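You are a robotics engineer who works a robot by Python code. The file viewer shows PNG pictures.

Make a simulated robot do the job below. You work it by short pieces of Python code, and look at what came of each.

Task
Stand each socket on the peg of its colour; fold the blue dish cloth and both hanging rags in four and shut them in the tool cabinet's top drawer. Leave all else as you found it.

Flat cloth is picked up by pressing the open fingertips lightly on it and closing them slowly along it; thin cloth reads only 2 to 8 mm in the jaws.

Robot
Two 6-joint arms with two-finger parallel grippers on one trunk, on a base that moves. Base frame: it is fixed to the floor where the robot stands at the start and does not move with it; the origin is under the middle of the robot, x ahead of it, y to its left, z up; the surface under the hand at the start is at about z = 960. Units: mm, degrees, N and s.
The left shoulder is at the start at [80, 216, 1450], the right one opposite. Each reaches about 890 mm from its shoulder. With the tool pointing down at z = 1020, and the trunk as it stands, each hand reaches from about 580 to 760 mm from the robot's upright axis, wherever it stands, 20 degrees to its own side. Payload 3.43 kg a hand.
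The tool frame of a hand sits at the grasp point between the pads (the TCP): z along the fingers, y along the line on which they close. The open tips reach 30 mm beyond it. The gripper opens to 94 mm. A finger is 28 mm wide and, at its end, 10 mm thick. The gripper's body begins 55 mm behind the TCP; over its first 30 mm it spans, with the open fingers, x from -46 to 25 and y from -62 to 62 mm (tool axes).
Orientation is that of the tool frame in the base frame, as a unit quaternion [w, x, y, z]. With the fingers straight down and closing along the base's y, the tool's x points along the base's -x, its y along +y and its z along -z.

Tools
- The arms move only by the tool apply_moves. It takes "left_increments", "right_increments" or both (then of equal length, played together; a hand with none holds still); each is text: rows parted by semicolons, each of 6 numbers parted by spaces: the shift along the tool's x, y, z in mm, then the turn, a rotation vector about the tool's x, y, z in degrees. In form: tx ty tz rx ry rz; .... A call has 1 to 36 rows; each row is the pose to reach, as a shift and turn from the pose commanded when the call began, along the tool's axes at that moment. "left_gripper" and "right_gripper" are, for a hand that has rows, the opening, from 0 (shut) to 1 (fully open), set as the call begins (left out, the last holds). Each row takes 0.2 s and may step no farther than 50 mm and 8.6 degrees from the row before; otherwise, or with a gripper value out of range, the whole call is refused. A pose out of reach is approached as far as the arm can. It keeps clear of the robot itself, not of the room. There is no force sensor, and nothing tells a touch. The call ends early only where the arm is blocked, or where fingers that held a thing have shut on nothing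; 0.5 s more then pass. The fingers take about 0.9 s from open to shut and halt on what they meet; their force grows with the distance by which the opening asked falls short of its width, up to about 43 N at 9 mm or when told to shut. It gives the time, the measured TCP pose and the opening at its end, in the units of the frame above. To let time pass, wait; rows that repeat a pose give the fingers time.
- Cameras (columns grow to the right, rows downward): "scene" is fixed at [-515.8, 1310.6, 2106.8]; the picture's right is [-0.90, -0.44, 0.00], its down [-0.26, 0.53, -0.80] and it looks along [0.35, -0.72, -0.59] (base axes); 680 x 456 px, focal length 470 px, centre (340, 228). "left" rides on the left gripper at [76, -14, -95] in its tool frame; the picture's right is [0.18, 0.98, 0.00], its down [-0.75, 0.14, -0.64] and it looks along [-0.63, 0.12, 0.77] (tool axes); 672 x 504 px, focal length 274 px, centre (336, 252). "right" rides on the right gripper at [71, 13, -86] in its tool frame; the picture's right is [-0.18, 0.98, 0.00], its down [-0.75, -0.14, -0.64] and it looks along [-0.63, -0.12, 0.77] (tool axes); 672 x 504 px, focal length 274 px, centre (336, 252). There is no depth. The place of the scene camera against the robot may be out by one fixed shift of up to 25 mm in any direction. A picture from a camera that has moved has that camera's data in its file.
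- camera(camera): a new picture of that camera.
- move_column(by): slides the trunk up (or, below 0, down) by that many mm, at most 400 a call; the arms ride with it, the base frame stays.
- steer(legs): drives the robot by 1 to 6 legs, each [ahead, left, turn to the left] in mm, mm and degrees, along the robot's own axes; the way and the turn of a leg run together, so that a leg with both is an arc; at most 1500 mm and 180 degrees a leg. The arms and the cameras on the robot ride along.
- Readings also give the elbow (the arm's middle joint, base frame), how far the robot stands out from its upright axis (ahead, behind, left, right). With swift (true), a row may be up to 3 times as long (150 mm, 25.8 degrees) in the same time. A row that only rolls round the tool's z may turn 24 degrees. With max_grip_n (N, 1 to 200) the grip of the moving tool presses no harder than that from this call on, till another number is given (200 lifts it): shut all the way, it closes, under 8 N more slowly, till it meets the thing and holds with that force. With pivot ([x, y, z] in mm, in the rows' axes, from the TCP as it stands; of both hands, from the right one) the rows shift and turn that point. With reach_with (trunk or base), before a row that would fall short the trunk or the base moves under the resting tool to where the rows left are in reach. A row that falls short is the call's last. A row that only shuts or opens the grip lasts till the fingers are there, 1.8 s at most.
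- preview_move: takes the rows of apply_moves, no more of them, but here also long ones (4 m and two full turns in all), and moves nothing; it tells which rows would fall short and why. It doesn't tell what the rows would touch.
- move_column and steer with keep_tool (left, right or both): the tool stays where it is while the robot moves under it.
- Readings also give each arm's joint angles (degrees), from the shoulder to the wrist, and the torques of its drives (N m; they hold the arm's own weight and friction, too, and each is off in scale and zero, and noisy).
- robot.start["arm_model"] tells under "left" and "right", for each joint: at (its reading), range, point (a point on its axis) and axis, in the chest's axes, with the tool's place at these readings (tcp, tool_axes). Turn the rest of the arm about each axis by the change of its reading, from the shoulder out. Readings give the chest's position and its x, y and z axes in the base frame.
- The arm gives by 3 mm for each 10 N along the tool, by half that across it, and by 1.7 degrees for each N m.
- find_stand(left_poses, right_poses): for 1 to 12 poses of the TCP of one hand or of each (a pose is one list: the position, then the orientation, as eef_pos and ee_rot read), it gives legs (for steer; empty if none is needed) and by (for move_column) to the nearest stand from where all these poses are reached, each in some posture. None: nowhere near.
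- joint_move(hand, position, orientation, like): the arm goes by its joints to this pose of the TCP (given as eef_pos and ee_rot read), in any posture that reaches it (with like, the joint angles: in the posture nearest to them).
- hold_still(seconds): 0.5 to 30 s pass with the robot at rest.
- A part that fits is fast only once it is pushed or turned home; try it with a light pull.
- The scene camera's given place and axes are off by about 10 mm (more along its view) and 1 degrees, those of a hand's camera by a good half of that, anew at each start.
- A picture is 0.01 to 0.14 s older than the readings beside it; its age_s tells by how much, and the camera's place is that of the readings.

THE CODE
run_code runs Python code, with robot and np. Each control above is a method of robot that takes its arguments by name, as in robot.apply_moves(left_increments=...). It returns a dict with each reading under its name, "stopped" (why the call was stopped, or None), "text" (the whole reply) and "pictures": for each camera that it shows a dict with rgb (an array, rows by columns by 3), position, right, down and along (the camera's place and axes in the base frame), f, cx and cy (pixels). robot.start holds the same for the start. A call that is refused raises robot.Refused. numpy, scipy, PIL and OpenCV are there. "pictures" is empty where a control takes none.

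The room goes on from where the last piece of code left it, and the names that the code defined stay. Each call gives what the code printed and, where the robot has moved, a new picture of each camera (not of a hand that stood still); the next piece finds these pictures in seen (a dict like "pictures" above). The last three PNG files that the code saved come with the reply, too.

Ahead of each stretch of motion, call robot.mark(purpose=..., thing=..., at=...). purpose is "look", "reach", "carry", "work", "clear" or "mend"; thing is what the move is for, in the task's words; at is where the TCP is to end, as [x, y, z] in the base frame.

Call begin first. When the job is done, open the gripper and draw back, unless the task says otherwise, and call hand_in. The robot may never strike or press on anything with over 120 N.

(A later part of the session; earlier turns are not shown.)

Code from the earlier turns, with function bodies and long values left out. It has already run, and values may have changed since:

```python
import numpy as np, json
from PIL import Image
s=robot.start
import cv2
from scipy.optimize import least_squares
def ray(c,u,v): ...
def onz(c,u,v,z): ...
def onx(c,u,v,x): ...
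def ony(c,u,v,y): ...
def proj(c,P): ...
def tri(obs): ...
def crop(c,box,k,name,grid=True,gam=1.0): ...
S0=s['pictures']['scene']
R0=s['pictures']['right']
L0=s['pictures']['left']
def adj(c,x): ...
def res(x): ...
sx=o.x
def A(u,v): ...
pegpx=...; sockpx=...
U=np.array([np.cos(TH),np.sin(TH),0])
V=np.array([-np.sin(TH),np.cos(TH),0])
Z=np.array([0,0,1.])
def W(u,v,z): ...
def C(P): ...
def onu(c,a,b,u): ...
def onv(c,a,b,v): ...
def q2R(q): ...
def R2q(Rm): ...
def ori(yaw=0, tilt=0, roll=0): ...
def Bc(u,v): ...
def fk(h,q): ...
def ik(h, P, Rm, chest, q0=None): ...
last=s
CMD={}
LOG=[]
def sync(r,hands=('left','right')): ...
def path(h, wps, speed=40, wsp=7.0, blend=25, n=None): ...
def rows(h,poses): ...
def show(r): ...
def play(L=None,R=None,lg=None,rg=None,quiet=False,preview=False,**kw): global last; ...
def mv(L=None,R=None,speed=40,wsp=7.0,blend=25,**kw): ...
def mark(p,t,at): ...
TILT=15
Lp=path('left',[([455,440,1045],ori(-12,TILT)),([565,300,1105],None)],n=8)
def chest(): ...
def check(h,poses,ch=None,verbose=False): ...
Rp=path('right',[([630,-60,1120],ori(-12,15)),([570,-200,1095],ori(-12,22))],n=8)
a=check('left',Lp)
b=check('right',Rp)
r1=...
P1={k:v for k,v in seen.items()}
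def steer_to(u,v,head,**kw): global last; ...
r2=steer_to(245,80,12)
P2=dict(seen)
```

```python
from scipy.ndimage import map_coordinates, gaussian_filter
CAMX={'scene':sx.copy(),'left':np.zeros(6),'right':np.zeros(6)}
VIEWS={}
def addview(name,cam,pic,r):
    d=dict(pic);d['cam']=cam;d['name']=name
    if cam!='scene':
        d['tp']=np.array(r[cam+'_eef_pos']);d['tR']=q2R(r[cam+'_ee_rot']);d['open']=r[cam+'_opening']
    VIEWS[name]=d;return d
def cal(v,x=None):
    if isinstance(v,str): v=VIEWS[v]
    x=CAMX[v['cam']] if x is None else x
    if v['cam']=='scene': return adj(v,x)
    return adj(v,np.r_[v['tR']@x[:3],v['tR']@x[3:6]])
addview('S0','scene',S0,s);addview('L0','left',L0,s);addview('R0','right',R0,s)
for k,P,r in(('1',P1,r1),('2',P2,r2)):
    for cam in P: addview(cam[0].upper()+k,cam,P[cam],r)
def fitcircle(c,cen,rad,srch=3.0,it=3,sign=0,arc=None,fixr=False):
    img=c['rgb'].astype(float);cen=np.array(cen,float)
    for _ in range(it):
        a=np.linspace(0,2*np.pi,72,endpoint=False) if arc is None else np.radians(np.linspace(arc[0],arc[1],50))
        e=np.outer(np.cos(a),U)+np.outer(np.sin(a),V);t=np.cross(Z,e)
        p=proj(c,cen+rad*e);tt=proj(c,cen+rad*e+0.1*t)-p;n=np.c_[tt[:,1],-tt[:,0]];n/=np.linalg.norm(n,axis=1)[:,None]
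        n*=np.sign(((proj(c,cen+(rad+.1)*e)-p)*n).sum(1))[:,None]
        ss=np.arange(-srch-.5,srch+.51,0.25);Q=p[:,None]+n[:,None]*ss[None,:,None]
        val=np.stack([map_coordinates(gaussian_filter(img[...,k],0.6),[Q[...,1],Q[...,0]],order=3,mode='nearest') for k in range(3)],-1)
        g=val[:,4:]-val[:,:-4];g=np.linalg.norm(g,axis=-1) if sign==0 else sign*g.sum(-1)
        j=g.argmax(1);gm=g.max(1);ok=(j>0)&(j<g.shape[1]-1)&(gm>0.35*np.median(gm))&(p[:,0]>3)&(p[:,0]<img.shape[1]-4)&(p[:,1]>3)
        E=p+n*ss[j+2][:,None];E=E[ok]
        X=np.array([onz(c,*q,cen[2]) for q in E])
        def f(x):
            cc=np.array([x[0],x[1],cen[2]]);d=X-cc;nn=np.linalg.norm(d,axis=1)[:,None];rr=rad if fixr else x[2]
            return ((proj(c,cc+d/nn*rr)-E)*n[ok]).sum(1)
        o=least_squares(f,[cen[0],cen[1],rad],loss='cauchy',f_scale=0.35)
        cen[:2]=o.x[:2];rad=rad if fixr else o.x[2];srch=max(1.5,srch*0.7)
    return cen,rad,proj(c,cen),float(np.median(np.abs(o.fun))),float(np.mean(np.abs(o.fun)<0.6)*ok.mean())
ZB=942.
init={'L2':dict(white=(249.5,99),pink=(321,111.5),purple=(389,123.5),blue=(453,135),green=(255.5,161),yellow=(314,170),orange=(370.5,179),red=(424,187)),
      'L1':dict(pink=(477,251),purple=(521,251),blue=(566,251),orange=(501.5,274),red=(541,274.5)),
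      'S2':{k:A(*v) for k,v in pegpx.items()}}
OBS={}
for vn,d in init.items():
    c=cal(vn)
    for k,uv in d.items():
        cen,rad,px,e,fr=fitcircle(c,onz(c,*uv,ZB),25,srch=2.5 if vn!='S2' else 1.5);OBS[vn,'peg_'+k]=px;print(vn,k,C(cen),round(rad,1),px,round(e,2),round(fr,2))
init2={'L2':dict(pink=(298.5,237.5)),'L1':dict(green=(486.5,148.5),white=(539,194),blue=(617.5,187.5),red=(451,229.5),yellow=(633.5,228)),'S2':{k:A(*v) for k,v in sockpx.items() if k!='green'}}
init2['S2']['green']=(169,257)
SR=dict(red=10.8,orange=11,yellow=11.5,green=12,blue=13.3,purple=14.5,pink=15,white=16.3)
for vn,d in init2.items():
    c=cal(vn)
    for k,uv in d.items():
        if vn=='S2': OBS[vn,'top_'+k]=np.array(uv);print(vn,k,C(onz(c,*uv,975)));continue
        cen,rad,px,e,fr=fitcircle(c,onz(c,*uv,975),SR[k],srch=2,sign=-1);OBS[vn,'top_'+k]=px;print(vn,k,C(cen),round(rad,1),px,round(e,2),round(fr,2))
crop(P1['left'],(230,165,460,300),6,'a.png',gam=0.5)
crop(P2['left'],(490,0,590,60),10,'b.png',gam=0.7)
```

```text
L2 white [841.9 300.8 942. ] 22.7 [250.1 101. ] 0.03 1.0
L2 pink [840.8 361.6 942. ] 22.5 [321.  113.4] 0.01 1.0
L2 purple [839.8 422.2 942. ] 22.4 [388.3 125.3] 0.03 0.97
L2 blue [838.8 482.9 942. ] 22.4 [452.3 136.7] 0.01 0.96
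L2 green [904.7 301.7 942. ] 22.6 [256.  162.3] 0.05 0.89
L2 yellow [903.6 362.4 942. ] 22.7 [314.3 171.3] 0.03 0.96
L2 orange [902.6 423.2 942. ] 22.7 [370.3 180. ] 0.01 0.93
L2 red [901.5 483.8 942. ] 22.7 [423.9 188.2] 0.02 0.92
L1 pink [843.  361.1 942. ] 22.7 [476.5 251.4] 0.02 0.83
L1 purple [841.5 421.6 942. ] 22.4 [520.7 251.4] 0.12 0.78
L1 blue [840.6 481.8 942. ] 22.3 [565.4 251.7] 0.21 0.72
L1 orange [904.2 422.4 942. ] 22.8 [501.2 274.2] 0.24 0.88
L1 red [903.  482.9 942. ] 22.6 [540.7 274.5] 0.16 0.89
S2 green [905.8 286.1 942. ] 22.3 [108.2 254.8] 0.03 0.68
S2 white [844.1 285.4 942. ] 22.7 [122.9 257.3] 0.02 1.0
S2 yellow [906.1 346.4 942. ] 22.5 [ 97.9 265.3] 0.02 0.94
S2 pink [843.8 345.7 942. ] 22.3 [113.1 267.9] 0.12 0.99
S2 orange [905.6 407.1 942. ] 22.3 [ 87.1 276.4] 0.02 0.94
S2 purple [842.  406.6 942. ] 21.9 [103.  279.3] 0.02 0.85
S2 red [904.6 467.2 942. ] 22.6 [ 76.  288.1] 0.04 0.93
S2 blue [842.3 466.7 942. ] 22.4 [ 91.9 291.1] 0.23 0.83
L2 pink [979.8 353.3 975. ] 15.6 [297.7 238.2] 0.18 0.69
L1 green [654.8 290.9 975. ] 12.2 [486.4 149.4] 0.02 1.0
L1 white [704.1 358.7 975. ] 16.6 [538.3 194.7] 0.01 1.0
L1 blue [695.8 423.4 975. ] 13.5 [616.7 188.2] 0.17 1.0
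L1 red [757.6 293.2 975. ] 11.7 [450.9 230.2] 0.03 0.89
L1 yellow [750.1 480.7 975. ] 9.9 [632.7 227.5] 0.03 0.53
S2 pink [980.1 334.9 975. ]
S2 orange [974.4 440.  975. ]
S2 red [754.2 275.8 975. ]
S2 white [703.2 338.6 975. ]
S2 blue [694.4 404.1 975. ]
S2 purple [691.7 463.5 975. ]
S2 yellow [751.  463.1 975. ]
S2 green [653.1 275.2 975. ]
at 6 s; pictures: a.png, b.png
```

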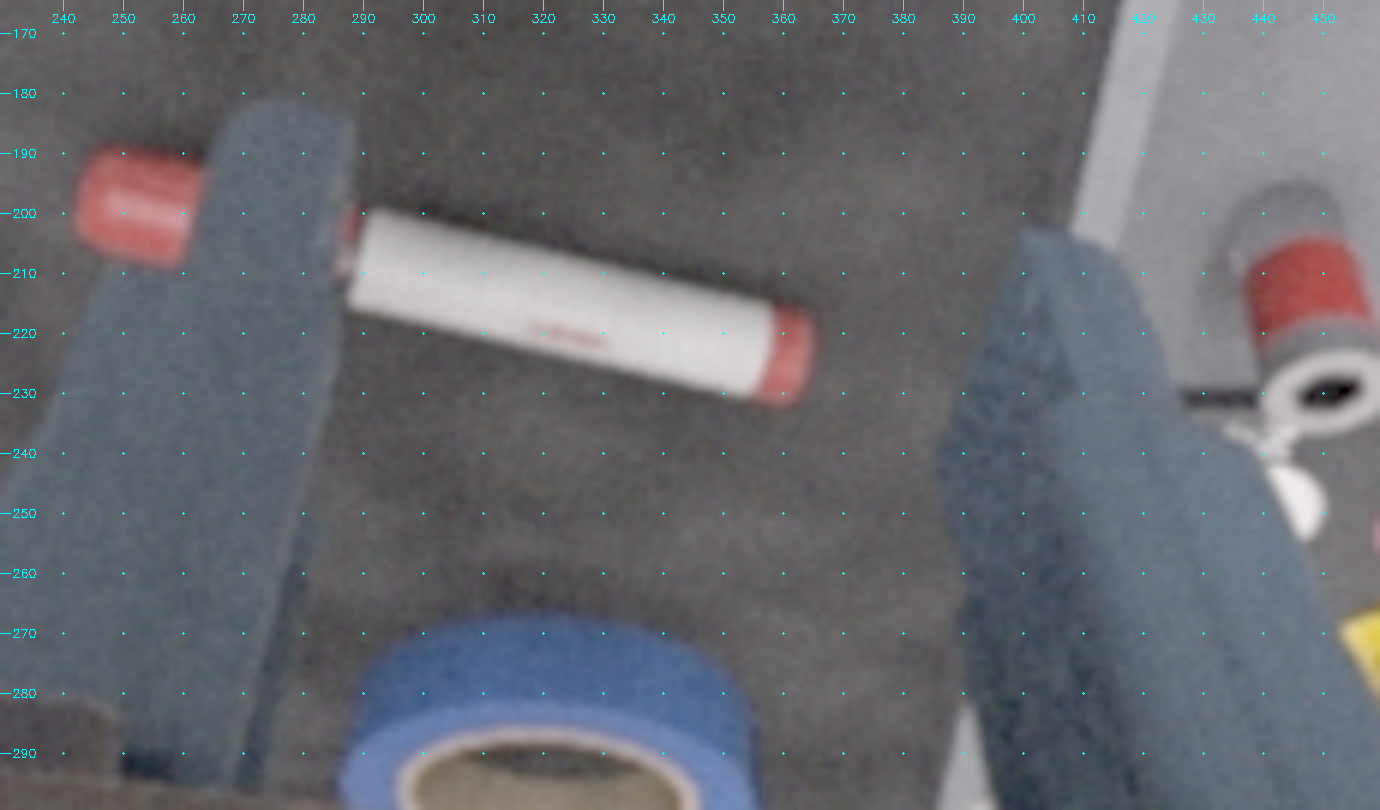

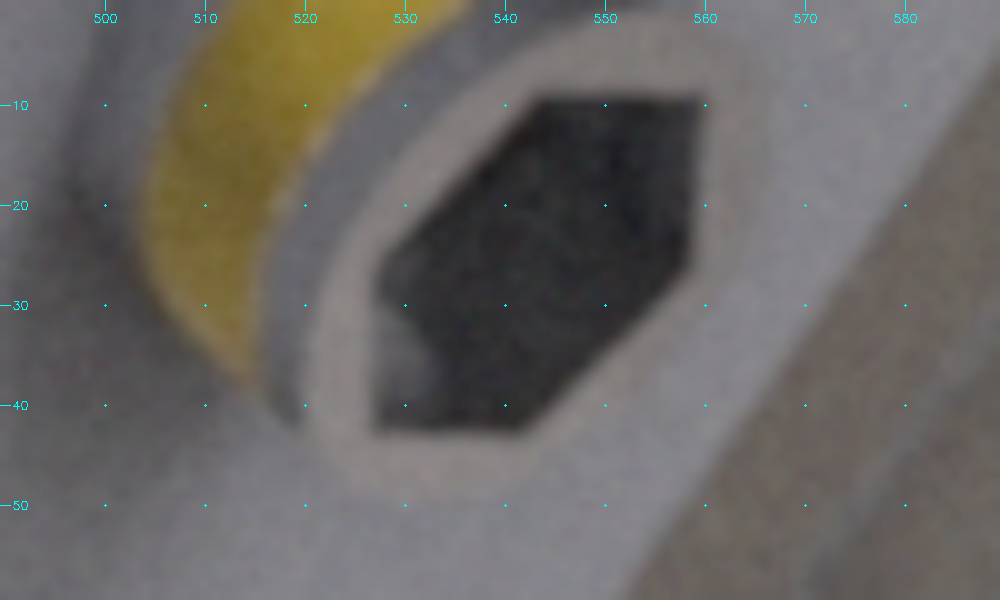

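```python
OBS['L2','top_yellow']=np.array([543.2,25.9]);OBS['L1','top_yellow']=np.array([633.3,228.2])
SIG={k:(0.25 if k[1].startswith('peg') else 0.5) for k in OBS}
# cabinet features
man={('R0','clothNL'):(415.5,151),('R1','clothNL'):(671,121),('L1','clothNL'):(142.5,168.5),('S0','clothNL'):(203.5,211),
     ('R0','clothNR'):(185,239.5),('R1','clothNR'):(357.5,210),('S0','clothNR'):(232.5,175),
     ('R0','cabFR'):(82,222),('R1','cabFR'):(261,205.5),('S0','cabFR'):(252.5,166),
     ('L1','cabFL'):(445,85),('S2','cabFL'):(187,253.5),
     ('L1','clothFL'):(222,290),('R2','clothFL'):(408,207),('S0','clothFL'):(138,200.3)}
del man['L1','clothFL'],man['R1','clothNL']
for k,v in man.items(): OBS[k]=np.array(v,float);SIG[k]=1.2
FING=[('L0',1,-1,(255,179)),('L0',1,1,(428,208)),('L0',-1,1,(412.5,244.5)),('L1',1,-1,(288.5,184.5)),('L1',1,1,(400,202.5)),('L1',-1,1,(385.5,241)),
      ('R0',1,-1,(240,195.5)),('R0',1,1,(412,167.5)),('R0',-1,-1,(257,233)),('R0',-1,1,(411.5,212))]
PG=dict(white=(0,0),pink=(0,1),purple=(0,2),blue=(0,3),green=(1,0),yellow=(1,1),orange=(1,2),red=(1,3))
PT={};G=np.array([841,300,942,1.0,63,60.7,975,13,0,30.])
def pegpos(k,g=None):
    g=G if g is None else g;i,j=PG[k];a=np.radians(g[3])
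    return W(g[0]+i*g[4]*np.cos(a)-j*g[5]*np.sin(a),g[1]+i*g[4]*np.sin(a)+j*g[5]*np.cos(a),g[2])
def BA(verbose=True):
    global G
    names=sorted({k[1] for k in OBS if not k[1].startswith('peg')});vns=sorted({k[0] for k in OBS if VIEWS[k[0]]['cam']!='scene'})
    for n in names:
        if n not in PT:
            k=[k for k in OBS if k[1]==n][0];PT[n]=onz(cal(k[0]),*OBS[k],975 if n.startswith('top') else 960)
    x0=np.r_[CAMX['scene'],CAMX['left'],CAMX['right'],G,np.ravel([PT[n] for n in names]),np.zeros(6*len(vns))];ng=len(G)
    def unpack(x):
        cx=dict(scene=x[:6],left=x[6:12],right=x[12:18]);g=x[18:18+ng];pt=dict(zip(names,x[18+ng:18+ng+3*len(names)].reshape(-1,3)));nv=dict(zip(vns,x[18+ng+3*len(names):].reshape(-1,6)))
        return cx,g,pt,nv
    def f(x,det=False):
        cx,g,pt,nv=unpack(x);cs={}
        for vn in {k[0] for k in OBS}|{'L0','L1','R0'}|{t[0] for t in FING}:
            v=VIEWS[vn];cs[vn]=cal(v,cx[v['cam']])
        r=[];D={}
        cn={vn:(adj(c,nv[vn]) if vn in nv else c) for vn,c in cs.items()}
        for (vn,n),uv in OBS.items():
            P=pegpos(n[4:],g) if n.startswith('peg') else pt[n];e=proj(cn[vn],P)-uv;D[vn,n]=e;r+=list(e/SIG[vn,n])
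        for vn,a,b,uv in FING:
            v=VIEWS[vn];e=proj(cs[vn],v['tp']+v['tR']@[a*g[7],b*(v['open']/2+g[8]),g[9]])-uv;D[vn,a,b]=e;r+=list(e/0.8)
        for P,uv in pts_s: e=proj(cs['S0'],P)-uv;D['S',uv]=e;r+=list(e/1.0)
        for n in names:
            if n.startswith('top'): r.append((pt[n][2]-g[6])/0.2)
        for n in('clothNR','clothFL'): r.append((pt[n][2]-pt['clothNL'][2])/2)
        r.append((pt['cabFR'][2]-pt['cabFL'][2])/0.5)
        r+=list(cx['scene'][:3]/20)+list(cx['scene'][3:]/1.0)
        for h in('left','right'): r+=list(cx[h][:3]/8)+list(cx[h][3:]/0.6)
        for vn in vns: r+=list(nv[vn][:3]/0.5)+list(nv[vn][3:]/0.1)
        r+=[(g[7]-13)/1.5,g[8]/0.7,(g[9]-30)/0.7]
        return D if det else np.array(r)
    o=least_squares(f,x0,loss='soft_l1',f_scale=2,max_nfev=25)
    cx,G,pt,nv=unpack(o.x);CAMX.update(cx);PT.update(pt)
    sd=np.sqrt(np.diag(np.linalg.inv(o.jac.T@o.jac)))
    print('cams',cx,'\nG',np.round(G,2).tolist(),'\nsd',sd[:18+ng],'cost',o.cost)
    if verbose:
        for n in names: print(n,C(pt[n]))
        print({k:e for k,e in f(o.x,True).items() if np.abs(e).max()>0.9})
pts_s=[([428.7,461.7+52,970],(182,290.3)),([428.7,461.7-52,970],(202,271.5)),([633.9,25.8+52,1106],(208.3,180.3)),([633.9,25.8-52,1106],(225,168.5)),([428.3,461.2,1205.6],(178.5,225.5)),([633.4,25.6,1341.5],(207.7,119.5))]
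pts_s=pts_s
BA()
```

```text
cams {'scene': array([-11.8,   0.3, -10.9,   0.3,   1. ,  -0.3]), 'left': array([ 6.2, -4.1, -6.7, -0.2,  0. ,  0.1]), 'right': array([  7.5,   6.7, -21.4,   0.5,  -0. ,  -0.7])} 
G [832.63, 298.02, 949.53, 0.84, 62.09, 60.1, 984.71, 13.4, 0.5, 29.93] 
sd [7.4 7.  8.7 0.2 0.2 0.2 1.1 0.5 1.6 0.1 0.2 0.2 1.3 1.3 1.7 0.4 0.4 0.3 1.7 0.7 1.8 0.2 0.4 0.3 1.6 0.2 0.4 0.7] cost 15.836638094734411
cabFL [600.6 244.8 970.2]
cabFR [ 611.1 -429.3  970.1]
clothFL [990.9 -48.6 958.7]
clothNL [679.5 -35.3 959.1]
clothNR [ 681.8 -338.6  959.5]
top_blue [683.7 416.9 984.7]
top_green [643.3 286.9 984.7]
top_orange [958.5 454.8 984.7]
top_pink [965.7 350.  984.7]
top_purple [679.9 475.8 984.7]
top_red [743.7 289.  984.7]
top_white [691.6 353.2 984.7]
top_yellow [739.  475.7 984.7]
{('S0', 'clothNL'): array([-0.9,  0.3]), ('R0', 'cabFR'): array([-0.6,  1. ]), ('S0', 'cabFR'): array([ 1.1, -0.3]), ('S2', 'cabFL'): array([-0.7,  1. ]), ('S0', 'clothFL'): array([-0.2, -1.4])}
at 6 s; pictures: none, as the robot has not moved
```

```python
OS=ori(0,TILT)
def snap(name,cams=('left',)):
    out=[]
    for cam in cams:
        r=robot.camera(camera=cam);out.append(addview(cam[0].upper()+name,cam,r['pictures'][cam],r if cam+'_eef_pos' in r else last))
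    return out
p=C(PT['top_pink']);tg=W(p[0]-10,p[1],1035)
pp=path('left',[(tg,OS)]);check('left',pp)
mark('reach','pink socket',W(p[0]-4,p[1],990))
play(pp,lg=48)
snap('3')
c=cal('L3');print(proj(c,PT['top_pink']),proj(c,PT['top_orange']))
crop(c,(200,0,600,300),3,'a.png',gam=0.7)
```

```text
left n 5 worst 0.0 min [   5.6   24.9    0.    63.4    1.4 -110.4   -8.7] max [  9.6  39.9   0.  100.1   2.6 -88.4  -5.3]
l uvz [ 954.6  349.8 1035.8] err [-1.1 -0.2  0.8] [0.3 0.2 0.1] open 48.0 q [5.5, 40.0, 0.0, 63.6, 1.1, -88.8, -5.2]
r uvz [ 814.1 -123.1 1095.2] err [-0.5 -0.4  0.2] [0. 0. 0.] open 94.1 q [-2.1, 17.2, 0.0, 111.8, -0.9, -107.1, 1.7]
t 7.6 stopped None chest [ 245.5   79.4 1449.5] 11.8
[340.9 192.2] [501.1 210. ]
at 8 s; pictures: scene, left, a.png
```

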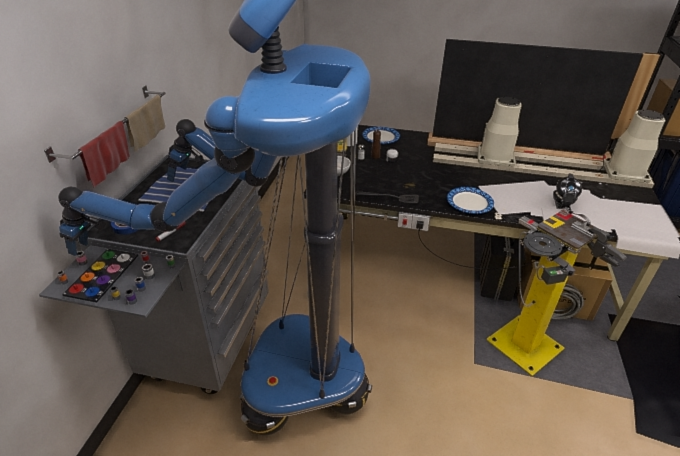

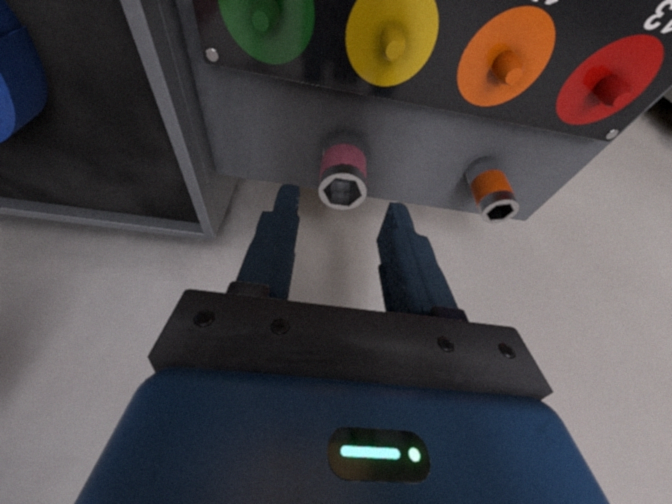

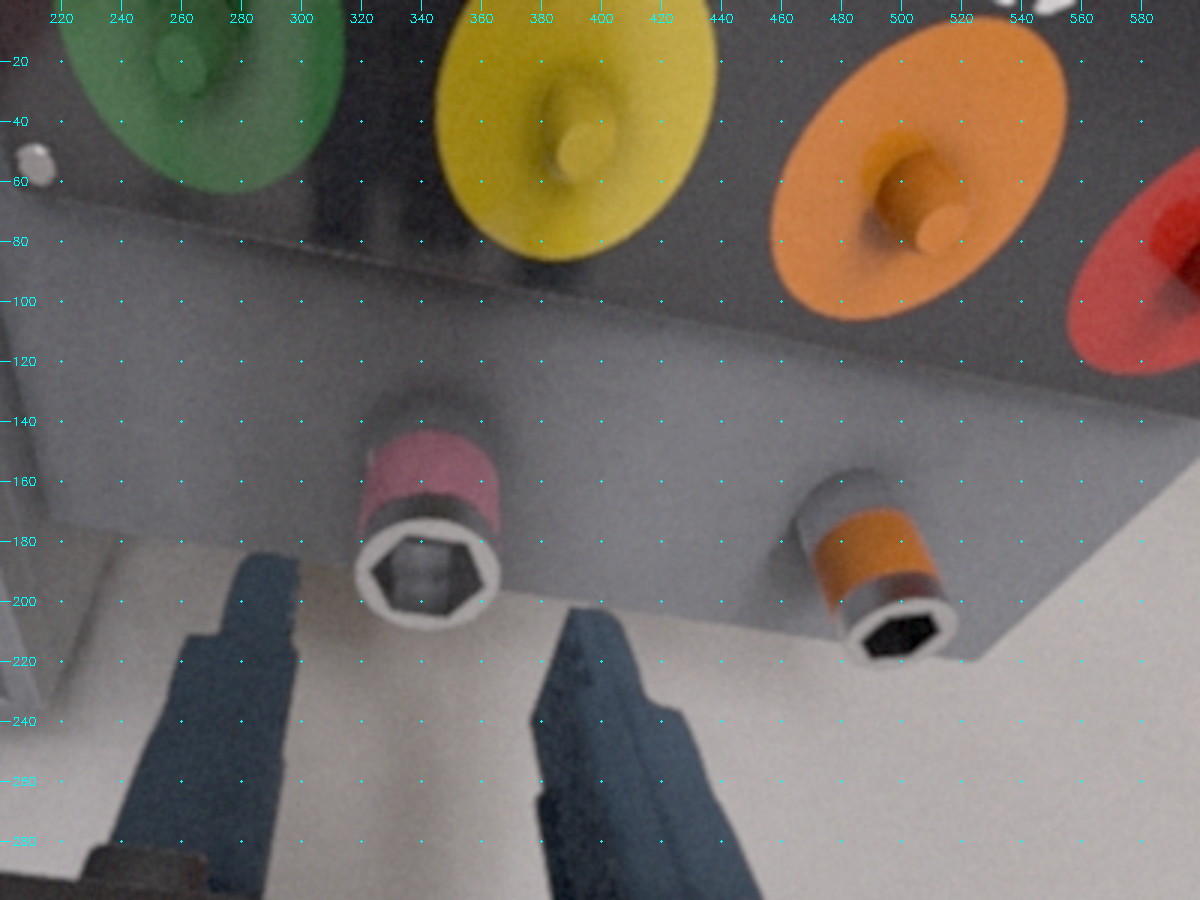

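```python
def addpegs(vn,ks,srch=3,minfr=0.5):
    c=cal(vn)
    for k in ks:
        cen,rad,px,e,fr=fitcircle(c,pegpos(k),22.3,srch=srch);print(vn,'peg',k,C(cen-pegpos(k)),round(rad,1),px,round(e,2),round(fr,2))
        if fr>minfr: OBS[vn,'peg_'+k]=px;SIG[vn,'peg_'+k]=0.3 if fr>.8 else 0.5
def addtops(vn,ks,srch=3):
    c=cal(vn)
    for k in ks:
        cen,rad,px,e,fr=fitcircle(c,PT['top_'+k],SR[k],srch=srch,sign=-1);print(vn,'top',k,C(cen-PT['top_'+k]),round(rad,1),px,round(e,2),round(fr,2))
        if fr>0.5: OBS[vn,'top_'+k]=px;SIG[vn,'top_'+k]=0.4
addpegs('L3',['green','yellow','orange','red'],minfr=0.45);addtops('L3',['pink','orange'])
FING+=[('L3',1,-1,(299,186)),('L3',1,1,(389.5,202)),('L3',-1,1,(376.5,240))]
BA()
c=cal('L3')
def zat(c,uv,P):
    d=ray(c,*uv);p=c['position'];t=((P-p)[:2]@d[:2])/(d[:2]@d[:2]);X=p+t*d;return X[2],np.linalg.norm((X-P)[:2])
print('peg top',zat(c,(394.5,49.5),pegpos('yellow')),zat(c,(513.5,76),pegpos('orange')))
for z in(943,944,945,946): print(z,proj(c,np.r_[PT['top_orange'][:2],z]-11*U),proj(c,np.r_[PT['top_pink'][:2],z]-15*U))
print([C(onz(c,*uv,G[2]+14)) for uv in[(385,49),(404.5,50)]],[C(onz(c,*uv,G[2]+9)) for uv in[(381,42),(406,44)]])
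```

```text
L3 peg green [-0.5  0.6  0. ] 22.3 [266.5   9.4] 0.22 0.53
L3 peg yellow [-0.3  0.5  0. ] 22.3 [390.4  37.3] 0.02 0.69
L3 peg orange [-0.3  0.6  0. ] 22.3 [502.9  62.1] 0.01 1.0
L3 peg red [-0.3  0.6  0. ] 22.2 [605.1  84.6] 0.04 1.0
L3 top pink [-0.   0.7  0. ] 15.0 [342.  192.3] 0.02 1.0
L3 top orange [ 1.5 -0.1  0. ] 11.0 [499.5 211.5] 0.18 0.62
cams {'scene': array([-11.8,  -0.3, -11.7,   0.3,   1. ,  -0.2]), 'left': array([ 6.6, -4.2, -7.2, -0.2,  0. ,  0. ]), 'right': array([  7.9,   6.7, -22.2,   0.5,  -0. ,  -0.7])} 
G [831.81, 298.32, 950.06, 0.88, 61.98, 60.03, 985.18, 13.47, 0.77, 29.97] 
sd [6.3 6.7 7.9 0.2 0.2 0.2 0.9 0.4 1.5 0.1 0.2 0.1 1.3 1.3 1.6 0.4 0.4 0.3 1.3 0.5 1.5 0.1 0.2 0.2 1.4 0.2 0.4 0.7] cost 18.48376051337068
cabFL [600.1 245.  970.5]
cabFR [ 610.7 -429.2  970.5]
clothFL [990.2 -48.4 959.1]
clothNL [679.1 -35.  959.5]
clothNR [ 681.4 -338.4  960. ]
top_blue [683.  417.  985.2]
top_green [642.7 287.  985.2]
top_orange [959.2 454.4 985.2]
top_pink [964.9 350.4 985.2]
top_purple [679.1 475.9 985.2]
top_red [743.  289.2 985.2]
top_white [690.9 353.4 985.2]
top_yellow [738.2 475.8 985.1]
{('S0', 'clothNL'): array([-0.9,  0.2]), ('R0', 'cabFR'): array([-0.5,  0.9]), ('S0', 'cabFR'): array([ 1.2, -0.3]), ('S2', 'cabFL'): array([-0.7,  1. ]), ('S0', 'clothFL'): array([-0.2, -1.4]), ('L0', -1, 1): array([-1. ,  0.7])}
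peg top (np.float64(966.5345146636199), np.float64(0.7697443431673868)) (np.float64(966.5284040287653), np.float64(0.13779990262516761))
943 [491.3 157.5] [347.8 132.2]
944 [491.7 158.4] [347.8 133.1]
945 [492.1 159.3] [347.7 133.9]
946 [492.6 160.2] [347.7 134.8]
[array([893.8, 356.1, 964.1]), array([892.5, 365. , 964.1])] [array([893. , 354.2, 959.1]), array([891.5, 365.9, 959.1])]
at 8 s; pictures: none, as the robot has not moved
```

```python
ZS=943.;HS=42.2
def err(h='left'): return np.array(last[h+'_eef_pos'])-CMD[h][0]
def grip(h,op,n=1,**kw):
    a={'L' if h=='left' else 'R':[CMD[h]]*n,('lg' if h=='left' else 'rg'):op};return play(**a,**kw)
def gp(k): p=C(PT['top_'+k]);return W(p[0]-4,p[1],988)
def pick(k):
    tg=gp(k)-err()*[1,1,0]
    mark('reach',k+' socket',tg)
    mv(L=[(tg+Z*18,None),(tg,None)],speed=[30,15],quiet=True)
    r=grip('left',0)
    print('width',r['left_opening'])
def inhand(k,name):
    v=snap(name)[0];c=cal(v);print('tcp',C(v['tp']))
    return c
pick('pink');c=inhand('pink','4')
cen,rad,px,e,fr=fitcircle(c,PT['top_pink'],15,sign=-1);print(C(cen),rad,px,e,fr)
crop(c,(250,130,430,330),5,'a.png',gam=0.7)
```

```text
l uvz [961.7 350.6 988.4] err [-0.3  0.   0.4] [-0.1 -0.   0. ] open 29.3 q [5.7, 41.1, 0.0, 53.0, 1.5, -79.2, -5.6]
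r uvz [ 813.9 -123.2 1095.3] err [-0.7 -0.5  0.3] [0. 0. 0.] open 94.1 q [-2.1, 17.3, 0.0, 111.8, -0.9, -107.1, 1.7]
t 9.6 stopped None chest [ 245.3   79.3 1449.5] 11.8
width 29.3
tcp [961.7 350.6 988.4]
[965.2 350.1 985.2] 14.953291308920875 [339.7 246.5] 0.17758479056512705 0.7083333333333333
at 10 s; pictures: scene, left, a.png
```

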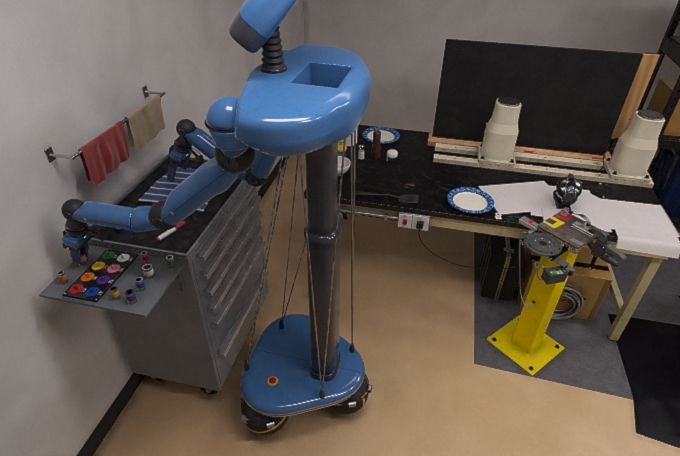

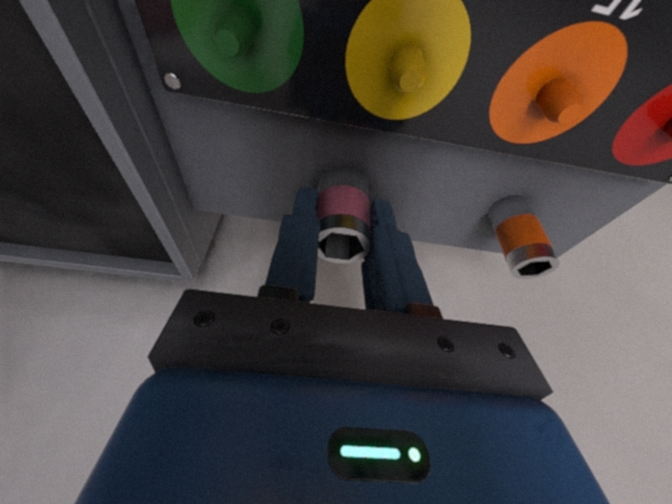

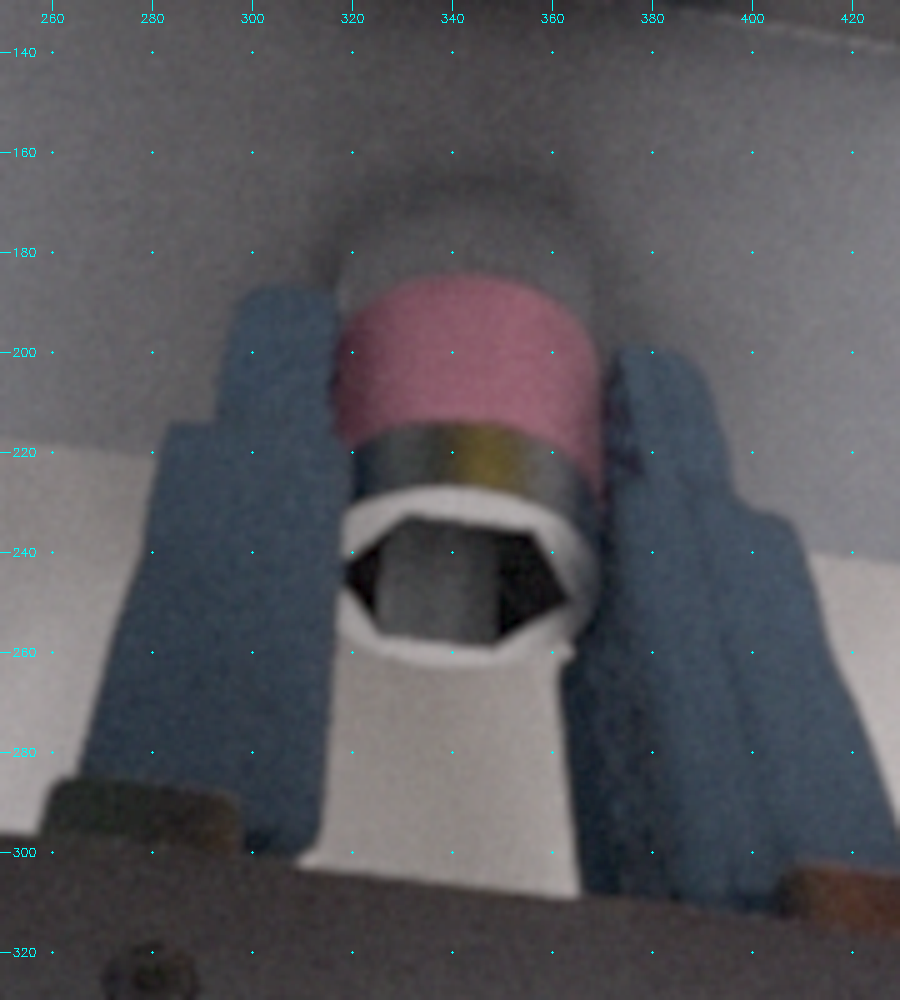

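```python
addpegs('L4',['green','yellow','orange']);addtops('L4',['orange'])
OFF=cen-VIEWS['L4']['tp'];print(C(OFF))
def carry(k,zc=1030,zh=1016):
    P=pegpos(k)-OFF;P[2]=zh;p0=CMD['left'][0]
    mark('carry',k+' socket',np.r_[P[:2],995])
    mv(L=[(np.r_[p0[:2],zc],None),(np.r_[P[:2],zc],None),(P,None)],speed=[25,40,15],blend=15)
def held(k,name):
    v=snap(name)[0];c=cal(v)
    cen,rad,px,e,fr=fitcircle(c,v['tp']+OFF,SR[k],sign=-1,fixr=True);print('held top',C(cen),'off',C(cen-v['tp']),round(e,2),round(fr,2))
    c2,rad,px,e,fr=fitcircle(c,pegpos(k),22.3,fixr=True);print('disc',C(c2),C(c2-pegpos(k)),round(e,2),round(fr,2));print('socket - disc',C(cen-c2))
    a=np.array(Image.fromarray(c['rgb']).crop((260,90,420,290)).resize((800,1000),Image.BICUBIC));a=np.ascontiguousarray((255*(a/255.)**.7).astype(np.uint8))
    an=np.linspace(0,2*np.pi,40);e=np.outer(np.cos(an),U)+np.outer(np.sin(an),V)
    for cc,rr in((cen,SR[k]),(cen-Z*HS,SR[k]),(c2,22.3),(c2+Z*16.5,4),(c2,5.5)):
        for q in (proj(c,cc+rr*e)-[260,90]+.5)*5: cv2.circle(a,(int(q[0]),int(q[1])),1,(0,255,0),-1)
    Image.fromarray(a).save('a.png');return cen,c2
carry('pink');cen,c2=held('pink','5');addpegs('L5',['white','purple','blue'])
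```

```text
L4 peg green [0.1 0.4 0. ] 22.1 [239.2  24.9] 0.12 0.58
L4 peg yellow [0.3 0.1 0. ] 22.2 [405.   60.8] 0.02 0.76
L4 peg orange [0.2 0.1 0. ] 22.2 [551.4  92.2] 0.03 1.0
L4 top orange [-1.2 -1.1  0. ] 9.7 [534.2 266.4] 0.26 0.51
[ 3.5 -0.5 -3.2]
l uvz [ 826.2  358.9 1017. ] err [-1.2 -0.   1. ] [-0.1  0.1  0. ] open 29.3 q [8.3, 18.1, 0.0, 96.6, 2.2, -99.9, -7.5]
r uvz [ 814.3 -123.1 1095.1] err [-0.3 -0.3  0.1] [0. 0. 0.] open 94.1 q [-2.1, 17.2, 0.0, 111.8, -0.9, -107.1, 1.7]
t 11.9 stopped None chest [ 245.9   79.5 1449.5] 11.8
held top [ 829.8  358.5 1013.8] off [ 3.6 -0.4 -3.2] 0.02 0.74
disc [830.8 358.4 950.1] [-0.1  0.1  0. ] 0.04 0.74
socket - disc [-1.   0.1 63.7]
L5 peg white [-0.   0.2  0. ] 22.3 [247.6 151.9] 0.05 1.0
L5 peg purple [-0.1  0.1  0. ] 22.2 [431.8 182.4] 0.06 1.0
L5 peg blue [-0.   0.1  0. ] 22.2 [514.4 196.3] 0.12 0.9
at 12 s; pictures: scene, left, a.png
```

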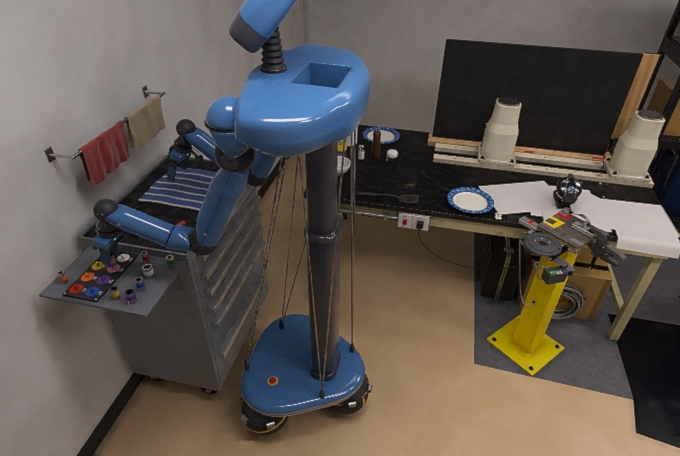

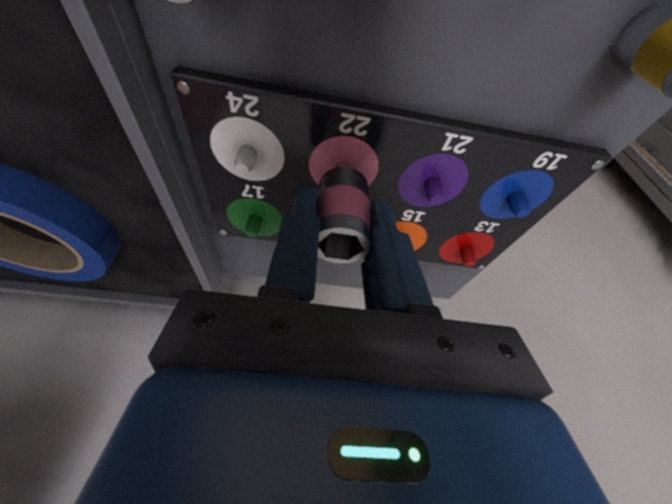

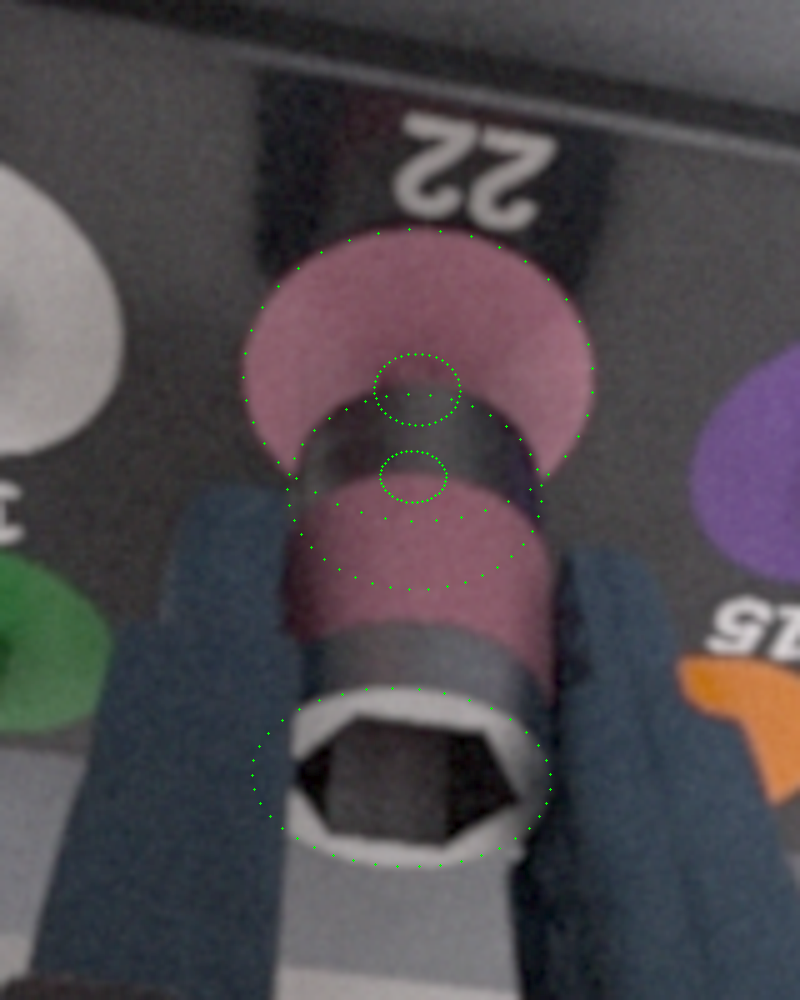

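```python
def seat(k,cen,c2,extra=1.0):
    d=c2-cen;p0=CMD['left'][0];dz=(G[2]+HS)-cen[2]-extra
    mark('carry',k+' socket',p0+[d[0],d[1],dz])
    ps=[(p0+[d[0],d[1],dz*f],CMD['left'][1]) for f in(0.12,0.35,0.6,0.85,1.0)]
    r=play(ps);print(r['left_joint torques']);return r
print(last['left_joint torques'])
seat('pink',cen,c2);cen,c2=held('pink','6')
```

```text
[0.64, 10.06, -0.79, 6.21, -0.23, 0.27, 0.0]
l uvz [827.  358.1 998.5] err [-1.4 -0.8  5. ] [-0.1 -0.1  0. ] open 29.3 q [8.3, 17.4, 0.0, 93.9, 2.2, -96.4, -7.5]
r uvz [ 812.9 -123.5 1095.8] err [-1.7 -0.8  0.8] [-0.  -0.1  0. ] open 94.1 q [-2.1, 17.2, 0.0, 111.8, -0.9, -107.0, 1.7]
t 13.1 stopped None chest [ 244.    79.  1449.7] 11.8
[0.5, 7.59, -0.48, 3.85, -0.3, 0.0, -0.02]
held top [830.4 357.7 995.3] off [ 3.4 -0.4 -3.2] 0.27 0.71
disc [830.7 358.4 950.1] [-0.2  0.   0. ] 0.24 0.61
socket - disc [-0.3 -0.7 45.2]
at 13 s; pictures: scene, left, a.png
```

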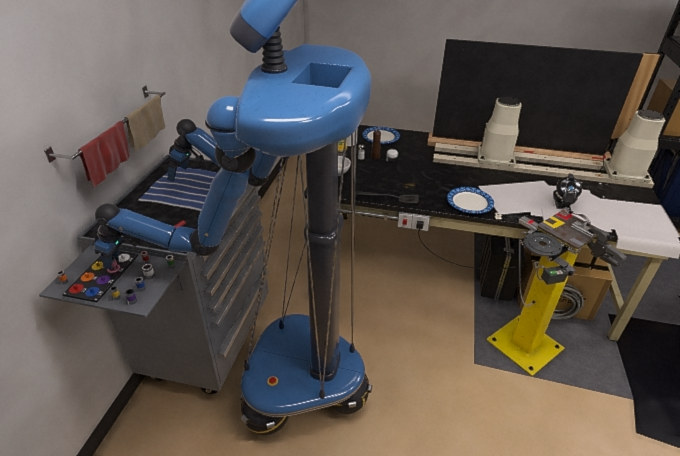

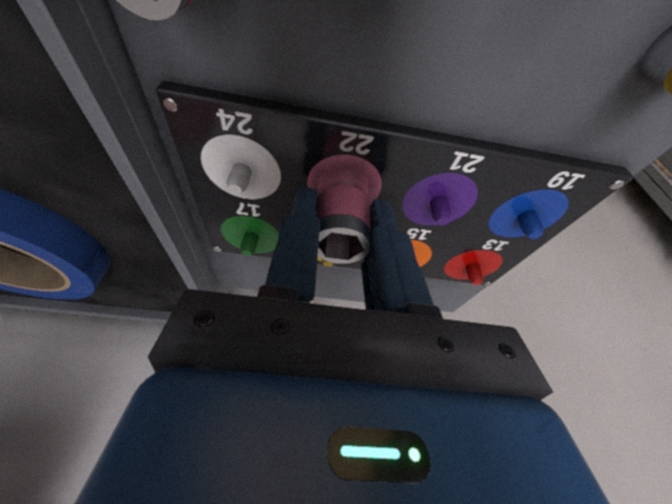

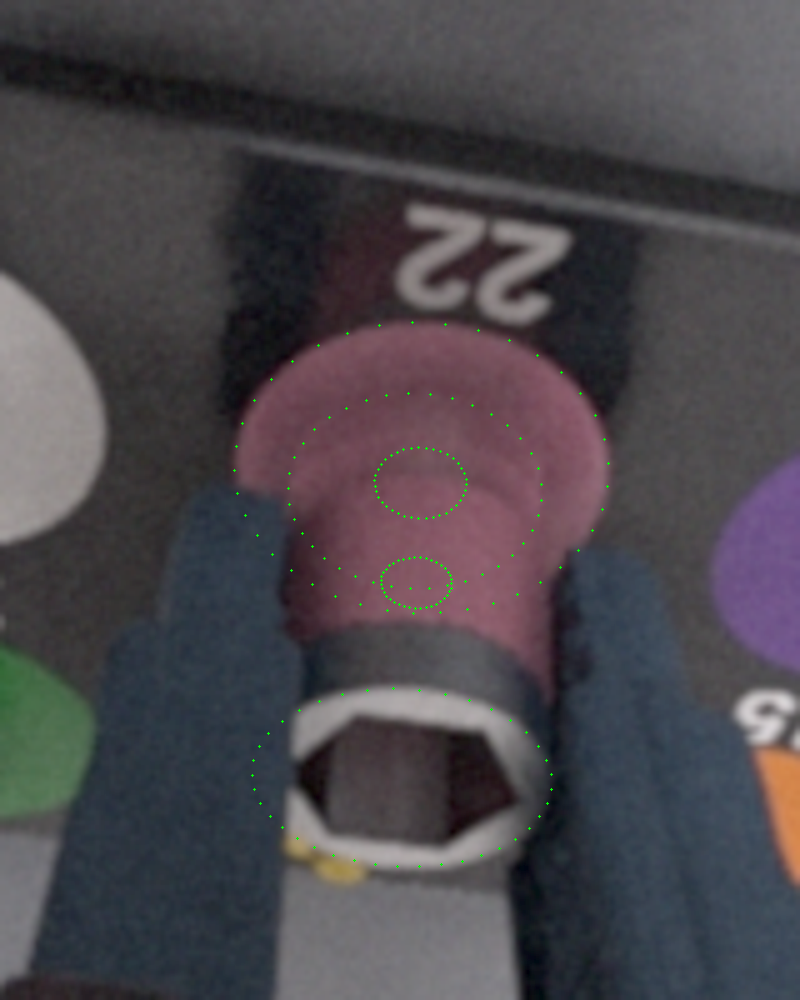

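```python
P,e=tri([(cal('L1'),531,299.7),(cal('L3'),525,219.5),(cal('S2'),39,294.2)]);print(C(P),e)
P,e=tri([(cal('L0'),525,279.5),(cal('S2'),145.7,314.5)]);print(C(P),e)
crop(cal('L5'),(290,125,400,235),10,'a.png',gam=0.5)
crop(cal('L6'),(145,70,255,150),10,'b.png',gam=0.5)
crop(cal('L4'),(475,185,575,285),10,'c.png',gam=0.6)
for z in (940,941,942,943,944):
    c=cal('L6');a=C(onz(c,160,93,G[2]));print(z,a,proj(c,W(a[0],a[1],z)))
```

```text
[1002.5  527.1  939.1] [array([-0. ,  0.1]), array([ 0. , -0.3]), array([-0., -0.])]
[602.8 519.7 940.5] [array([ 0., -0.]), array([-0., -0.])]
940 [795.1 266.  950.1] [168.7  82.7]
941 [795.1 266.  950.1] [167.9  83.7]
942 [795.1 266.  950.1] [167.1  84.7]
943 [795.1 266.  950.1] [166.2  85.7]
944 [795.1 266.  950.1] [165.3  86.7]
at 13 s; pictures: a.png, b.png, c.png
```

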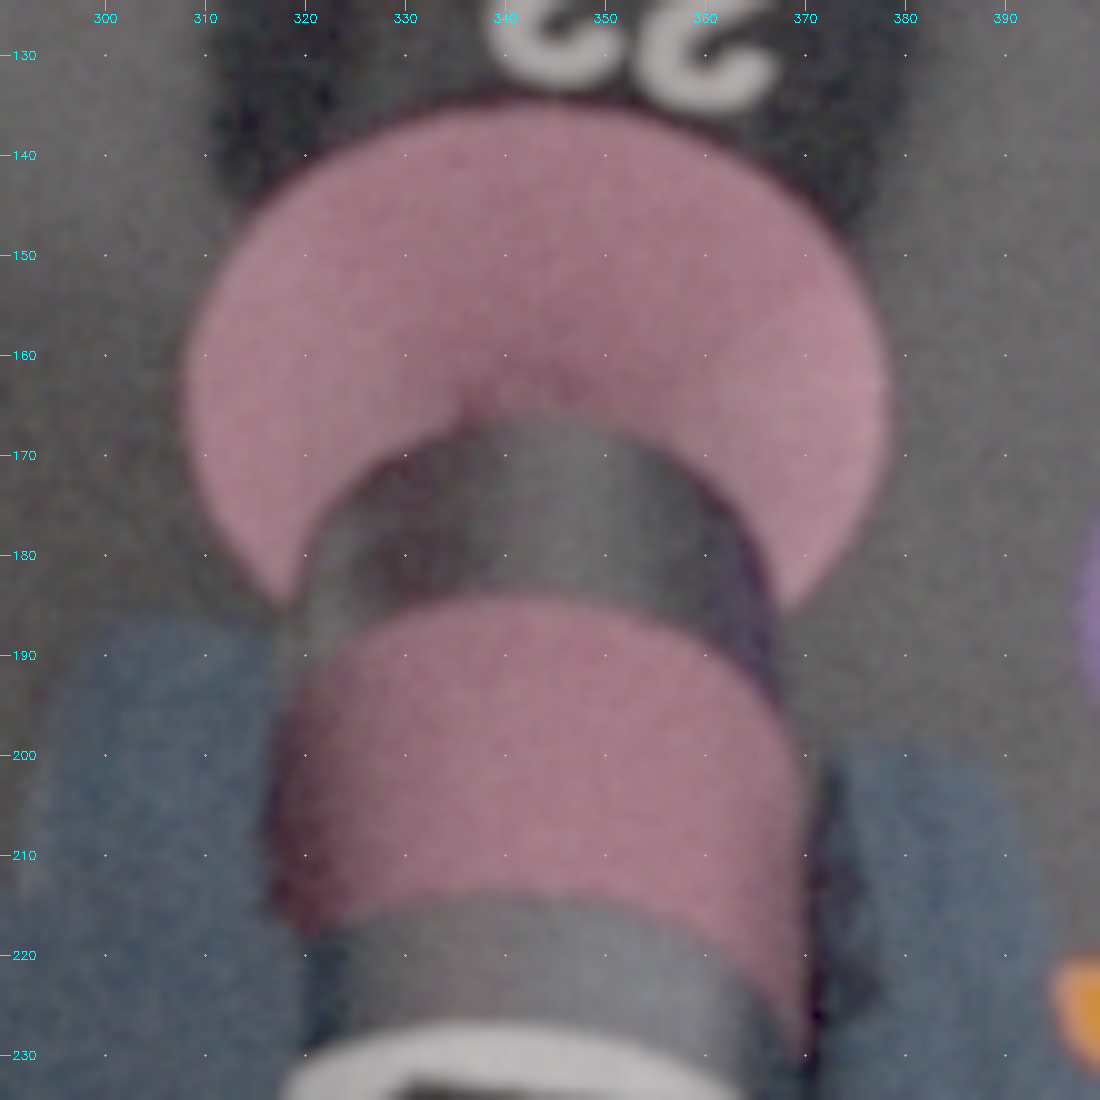

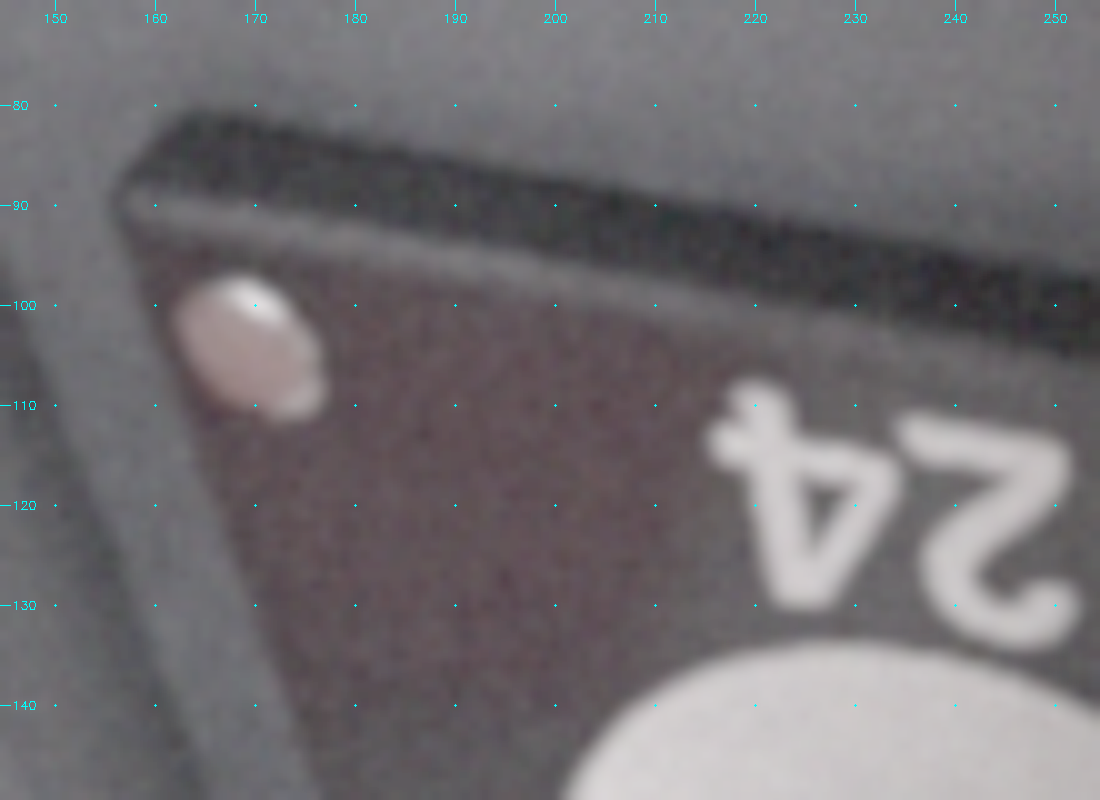

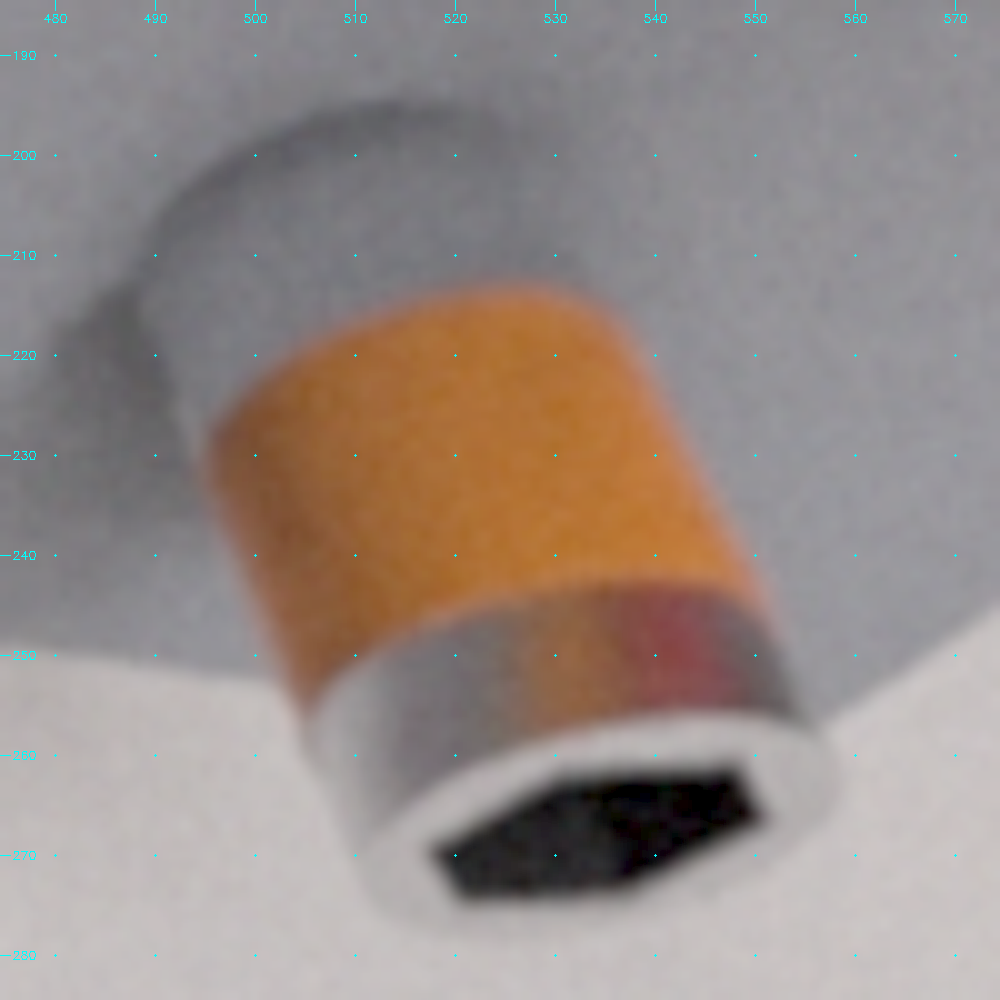

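```python
HS=45.2;ZS=940.
OBS['L4','top_orange']=np.array([534.4,267.8]);OBS['L3','top_orange']=np.array([499.4,211.3])
BA()
def release(k,op):
    mark('clear',k+' socket',CMD['left'][0]+Z*45)
    grip('left',op,quiet=True)
def approach(k,op,zc=1043,zh=1030):
    p0=CMD['left'][0];tg=gp(k)
    mark('reach',k+' socket',tg)
    pp=path('left',[(np.r_[p0[:2],zc],None),(np.r_[tg[:2],zc]-U*4,None),(np.r_[tg[:2],zh]-U*2,None)],speed=[25,45,15],blend=12)
    play(pp,lg=op,quiet=True)
release('pink',39)
approach('orange',39)
snap('7');addtops('L7',['orange']);addpegs('L7',['orange','red'])
crop(cal('L7'),(260,110,420,260),6,'a.png',gam=0.7)
```

```text
cams {'scene': array([-12.4,  -0. , -11.1,   0.3,   1. ,  -0.2]), 'left': array([ 6.6, -4.2, -7.2, -0.2,  0.1, -0. ]), 'right': array([  7.9,   6.7, -22.2,   0.5,  -0. ,  -0.7])} 
G [831.97, 298.36, 949.83, 0.89, 62.03, 60.08, 985.03, 13.46, 0.77, 29.97] 
sd [6.1 6.6 7.8 0.2 0.2 0.2 0.9 0.4 1.5 0.1 0.2 0.1 1.2 1.3 1.6 0.4 0.4 0.3 1.2 0.4 1.4 0.1 0.2 0.2 1.3 0.2 0.4 0.7] cost 18.897207137948705
cabFL [600.1 245.  970.5]
cabFR [ 610.7 -429.2  970.4]
clothFL [990.3 -48.4 959.1]
clothNL [679.1 -35.1 959.6]
clothNR [ 681.4 -338.4  960. ]
top_blue [683.  417.1 985. ]
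top_green [642.7 287.1 985. ]
top_orange [959.2 454.4 985. ]
top_pink [965.2 350.5 985. ]
top_purple [679.2 476.1 985. ]
top_red [743.1 289.2 985. ]
top_white [690.9 353.4 985.1]
top_yellow [738.2 475.9 985. ]
{('S0', 'clothNL'): array([-0.9,  0.2]), ('R0', 'cabFR'): array([-0.5,  0.9]), ('S0', 'cabFR'): array([ 1.2, -0.3]), ('S2', 'cabFL'): array([-0.7,  1. ]), ('S0', 'clothFL'): array([-0.2, -1.4]), ('L0', -1, 1): array([-1. ,  0.7])}
L7 top orange [0.4 0.3 0. ] 11.1 [342.2 192.9] 0.03 1.0
L7 peg orange [0.1 0.2 0. ] 22.2 [298.8  20.4] 0.05 0.6
L7 peg red [0.1 0.1 0. ] 22.2 [422.5  47.8] 0.01 0.76
at 16 s; pictures: scene, left, a.png
```

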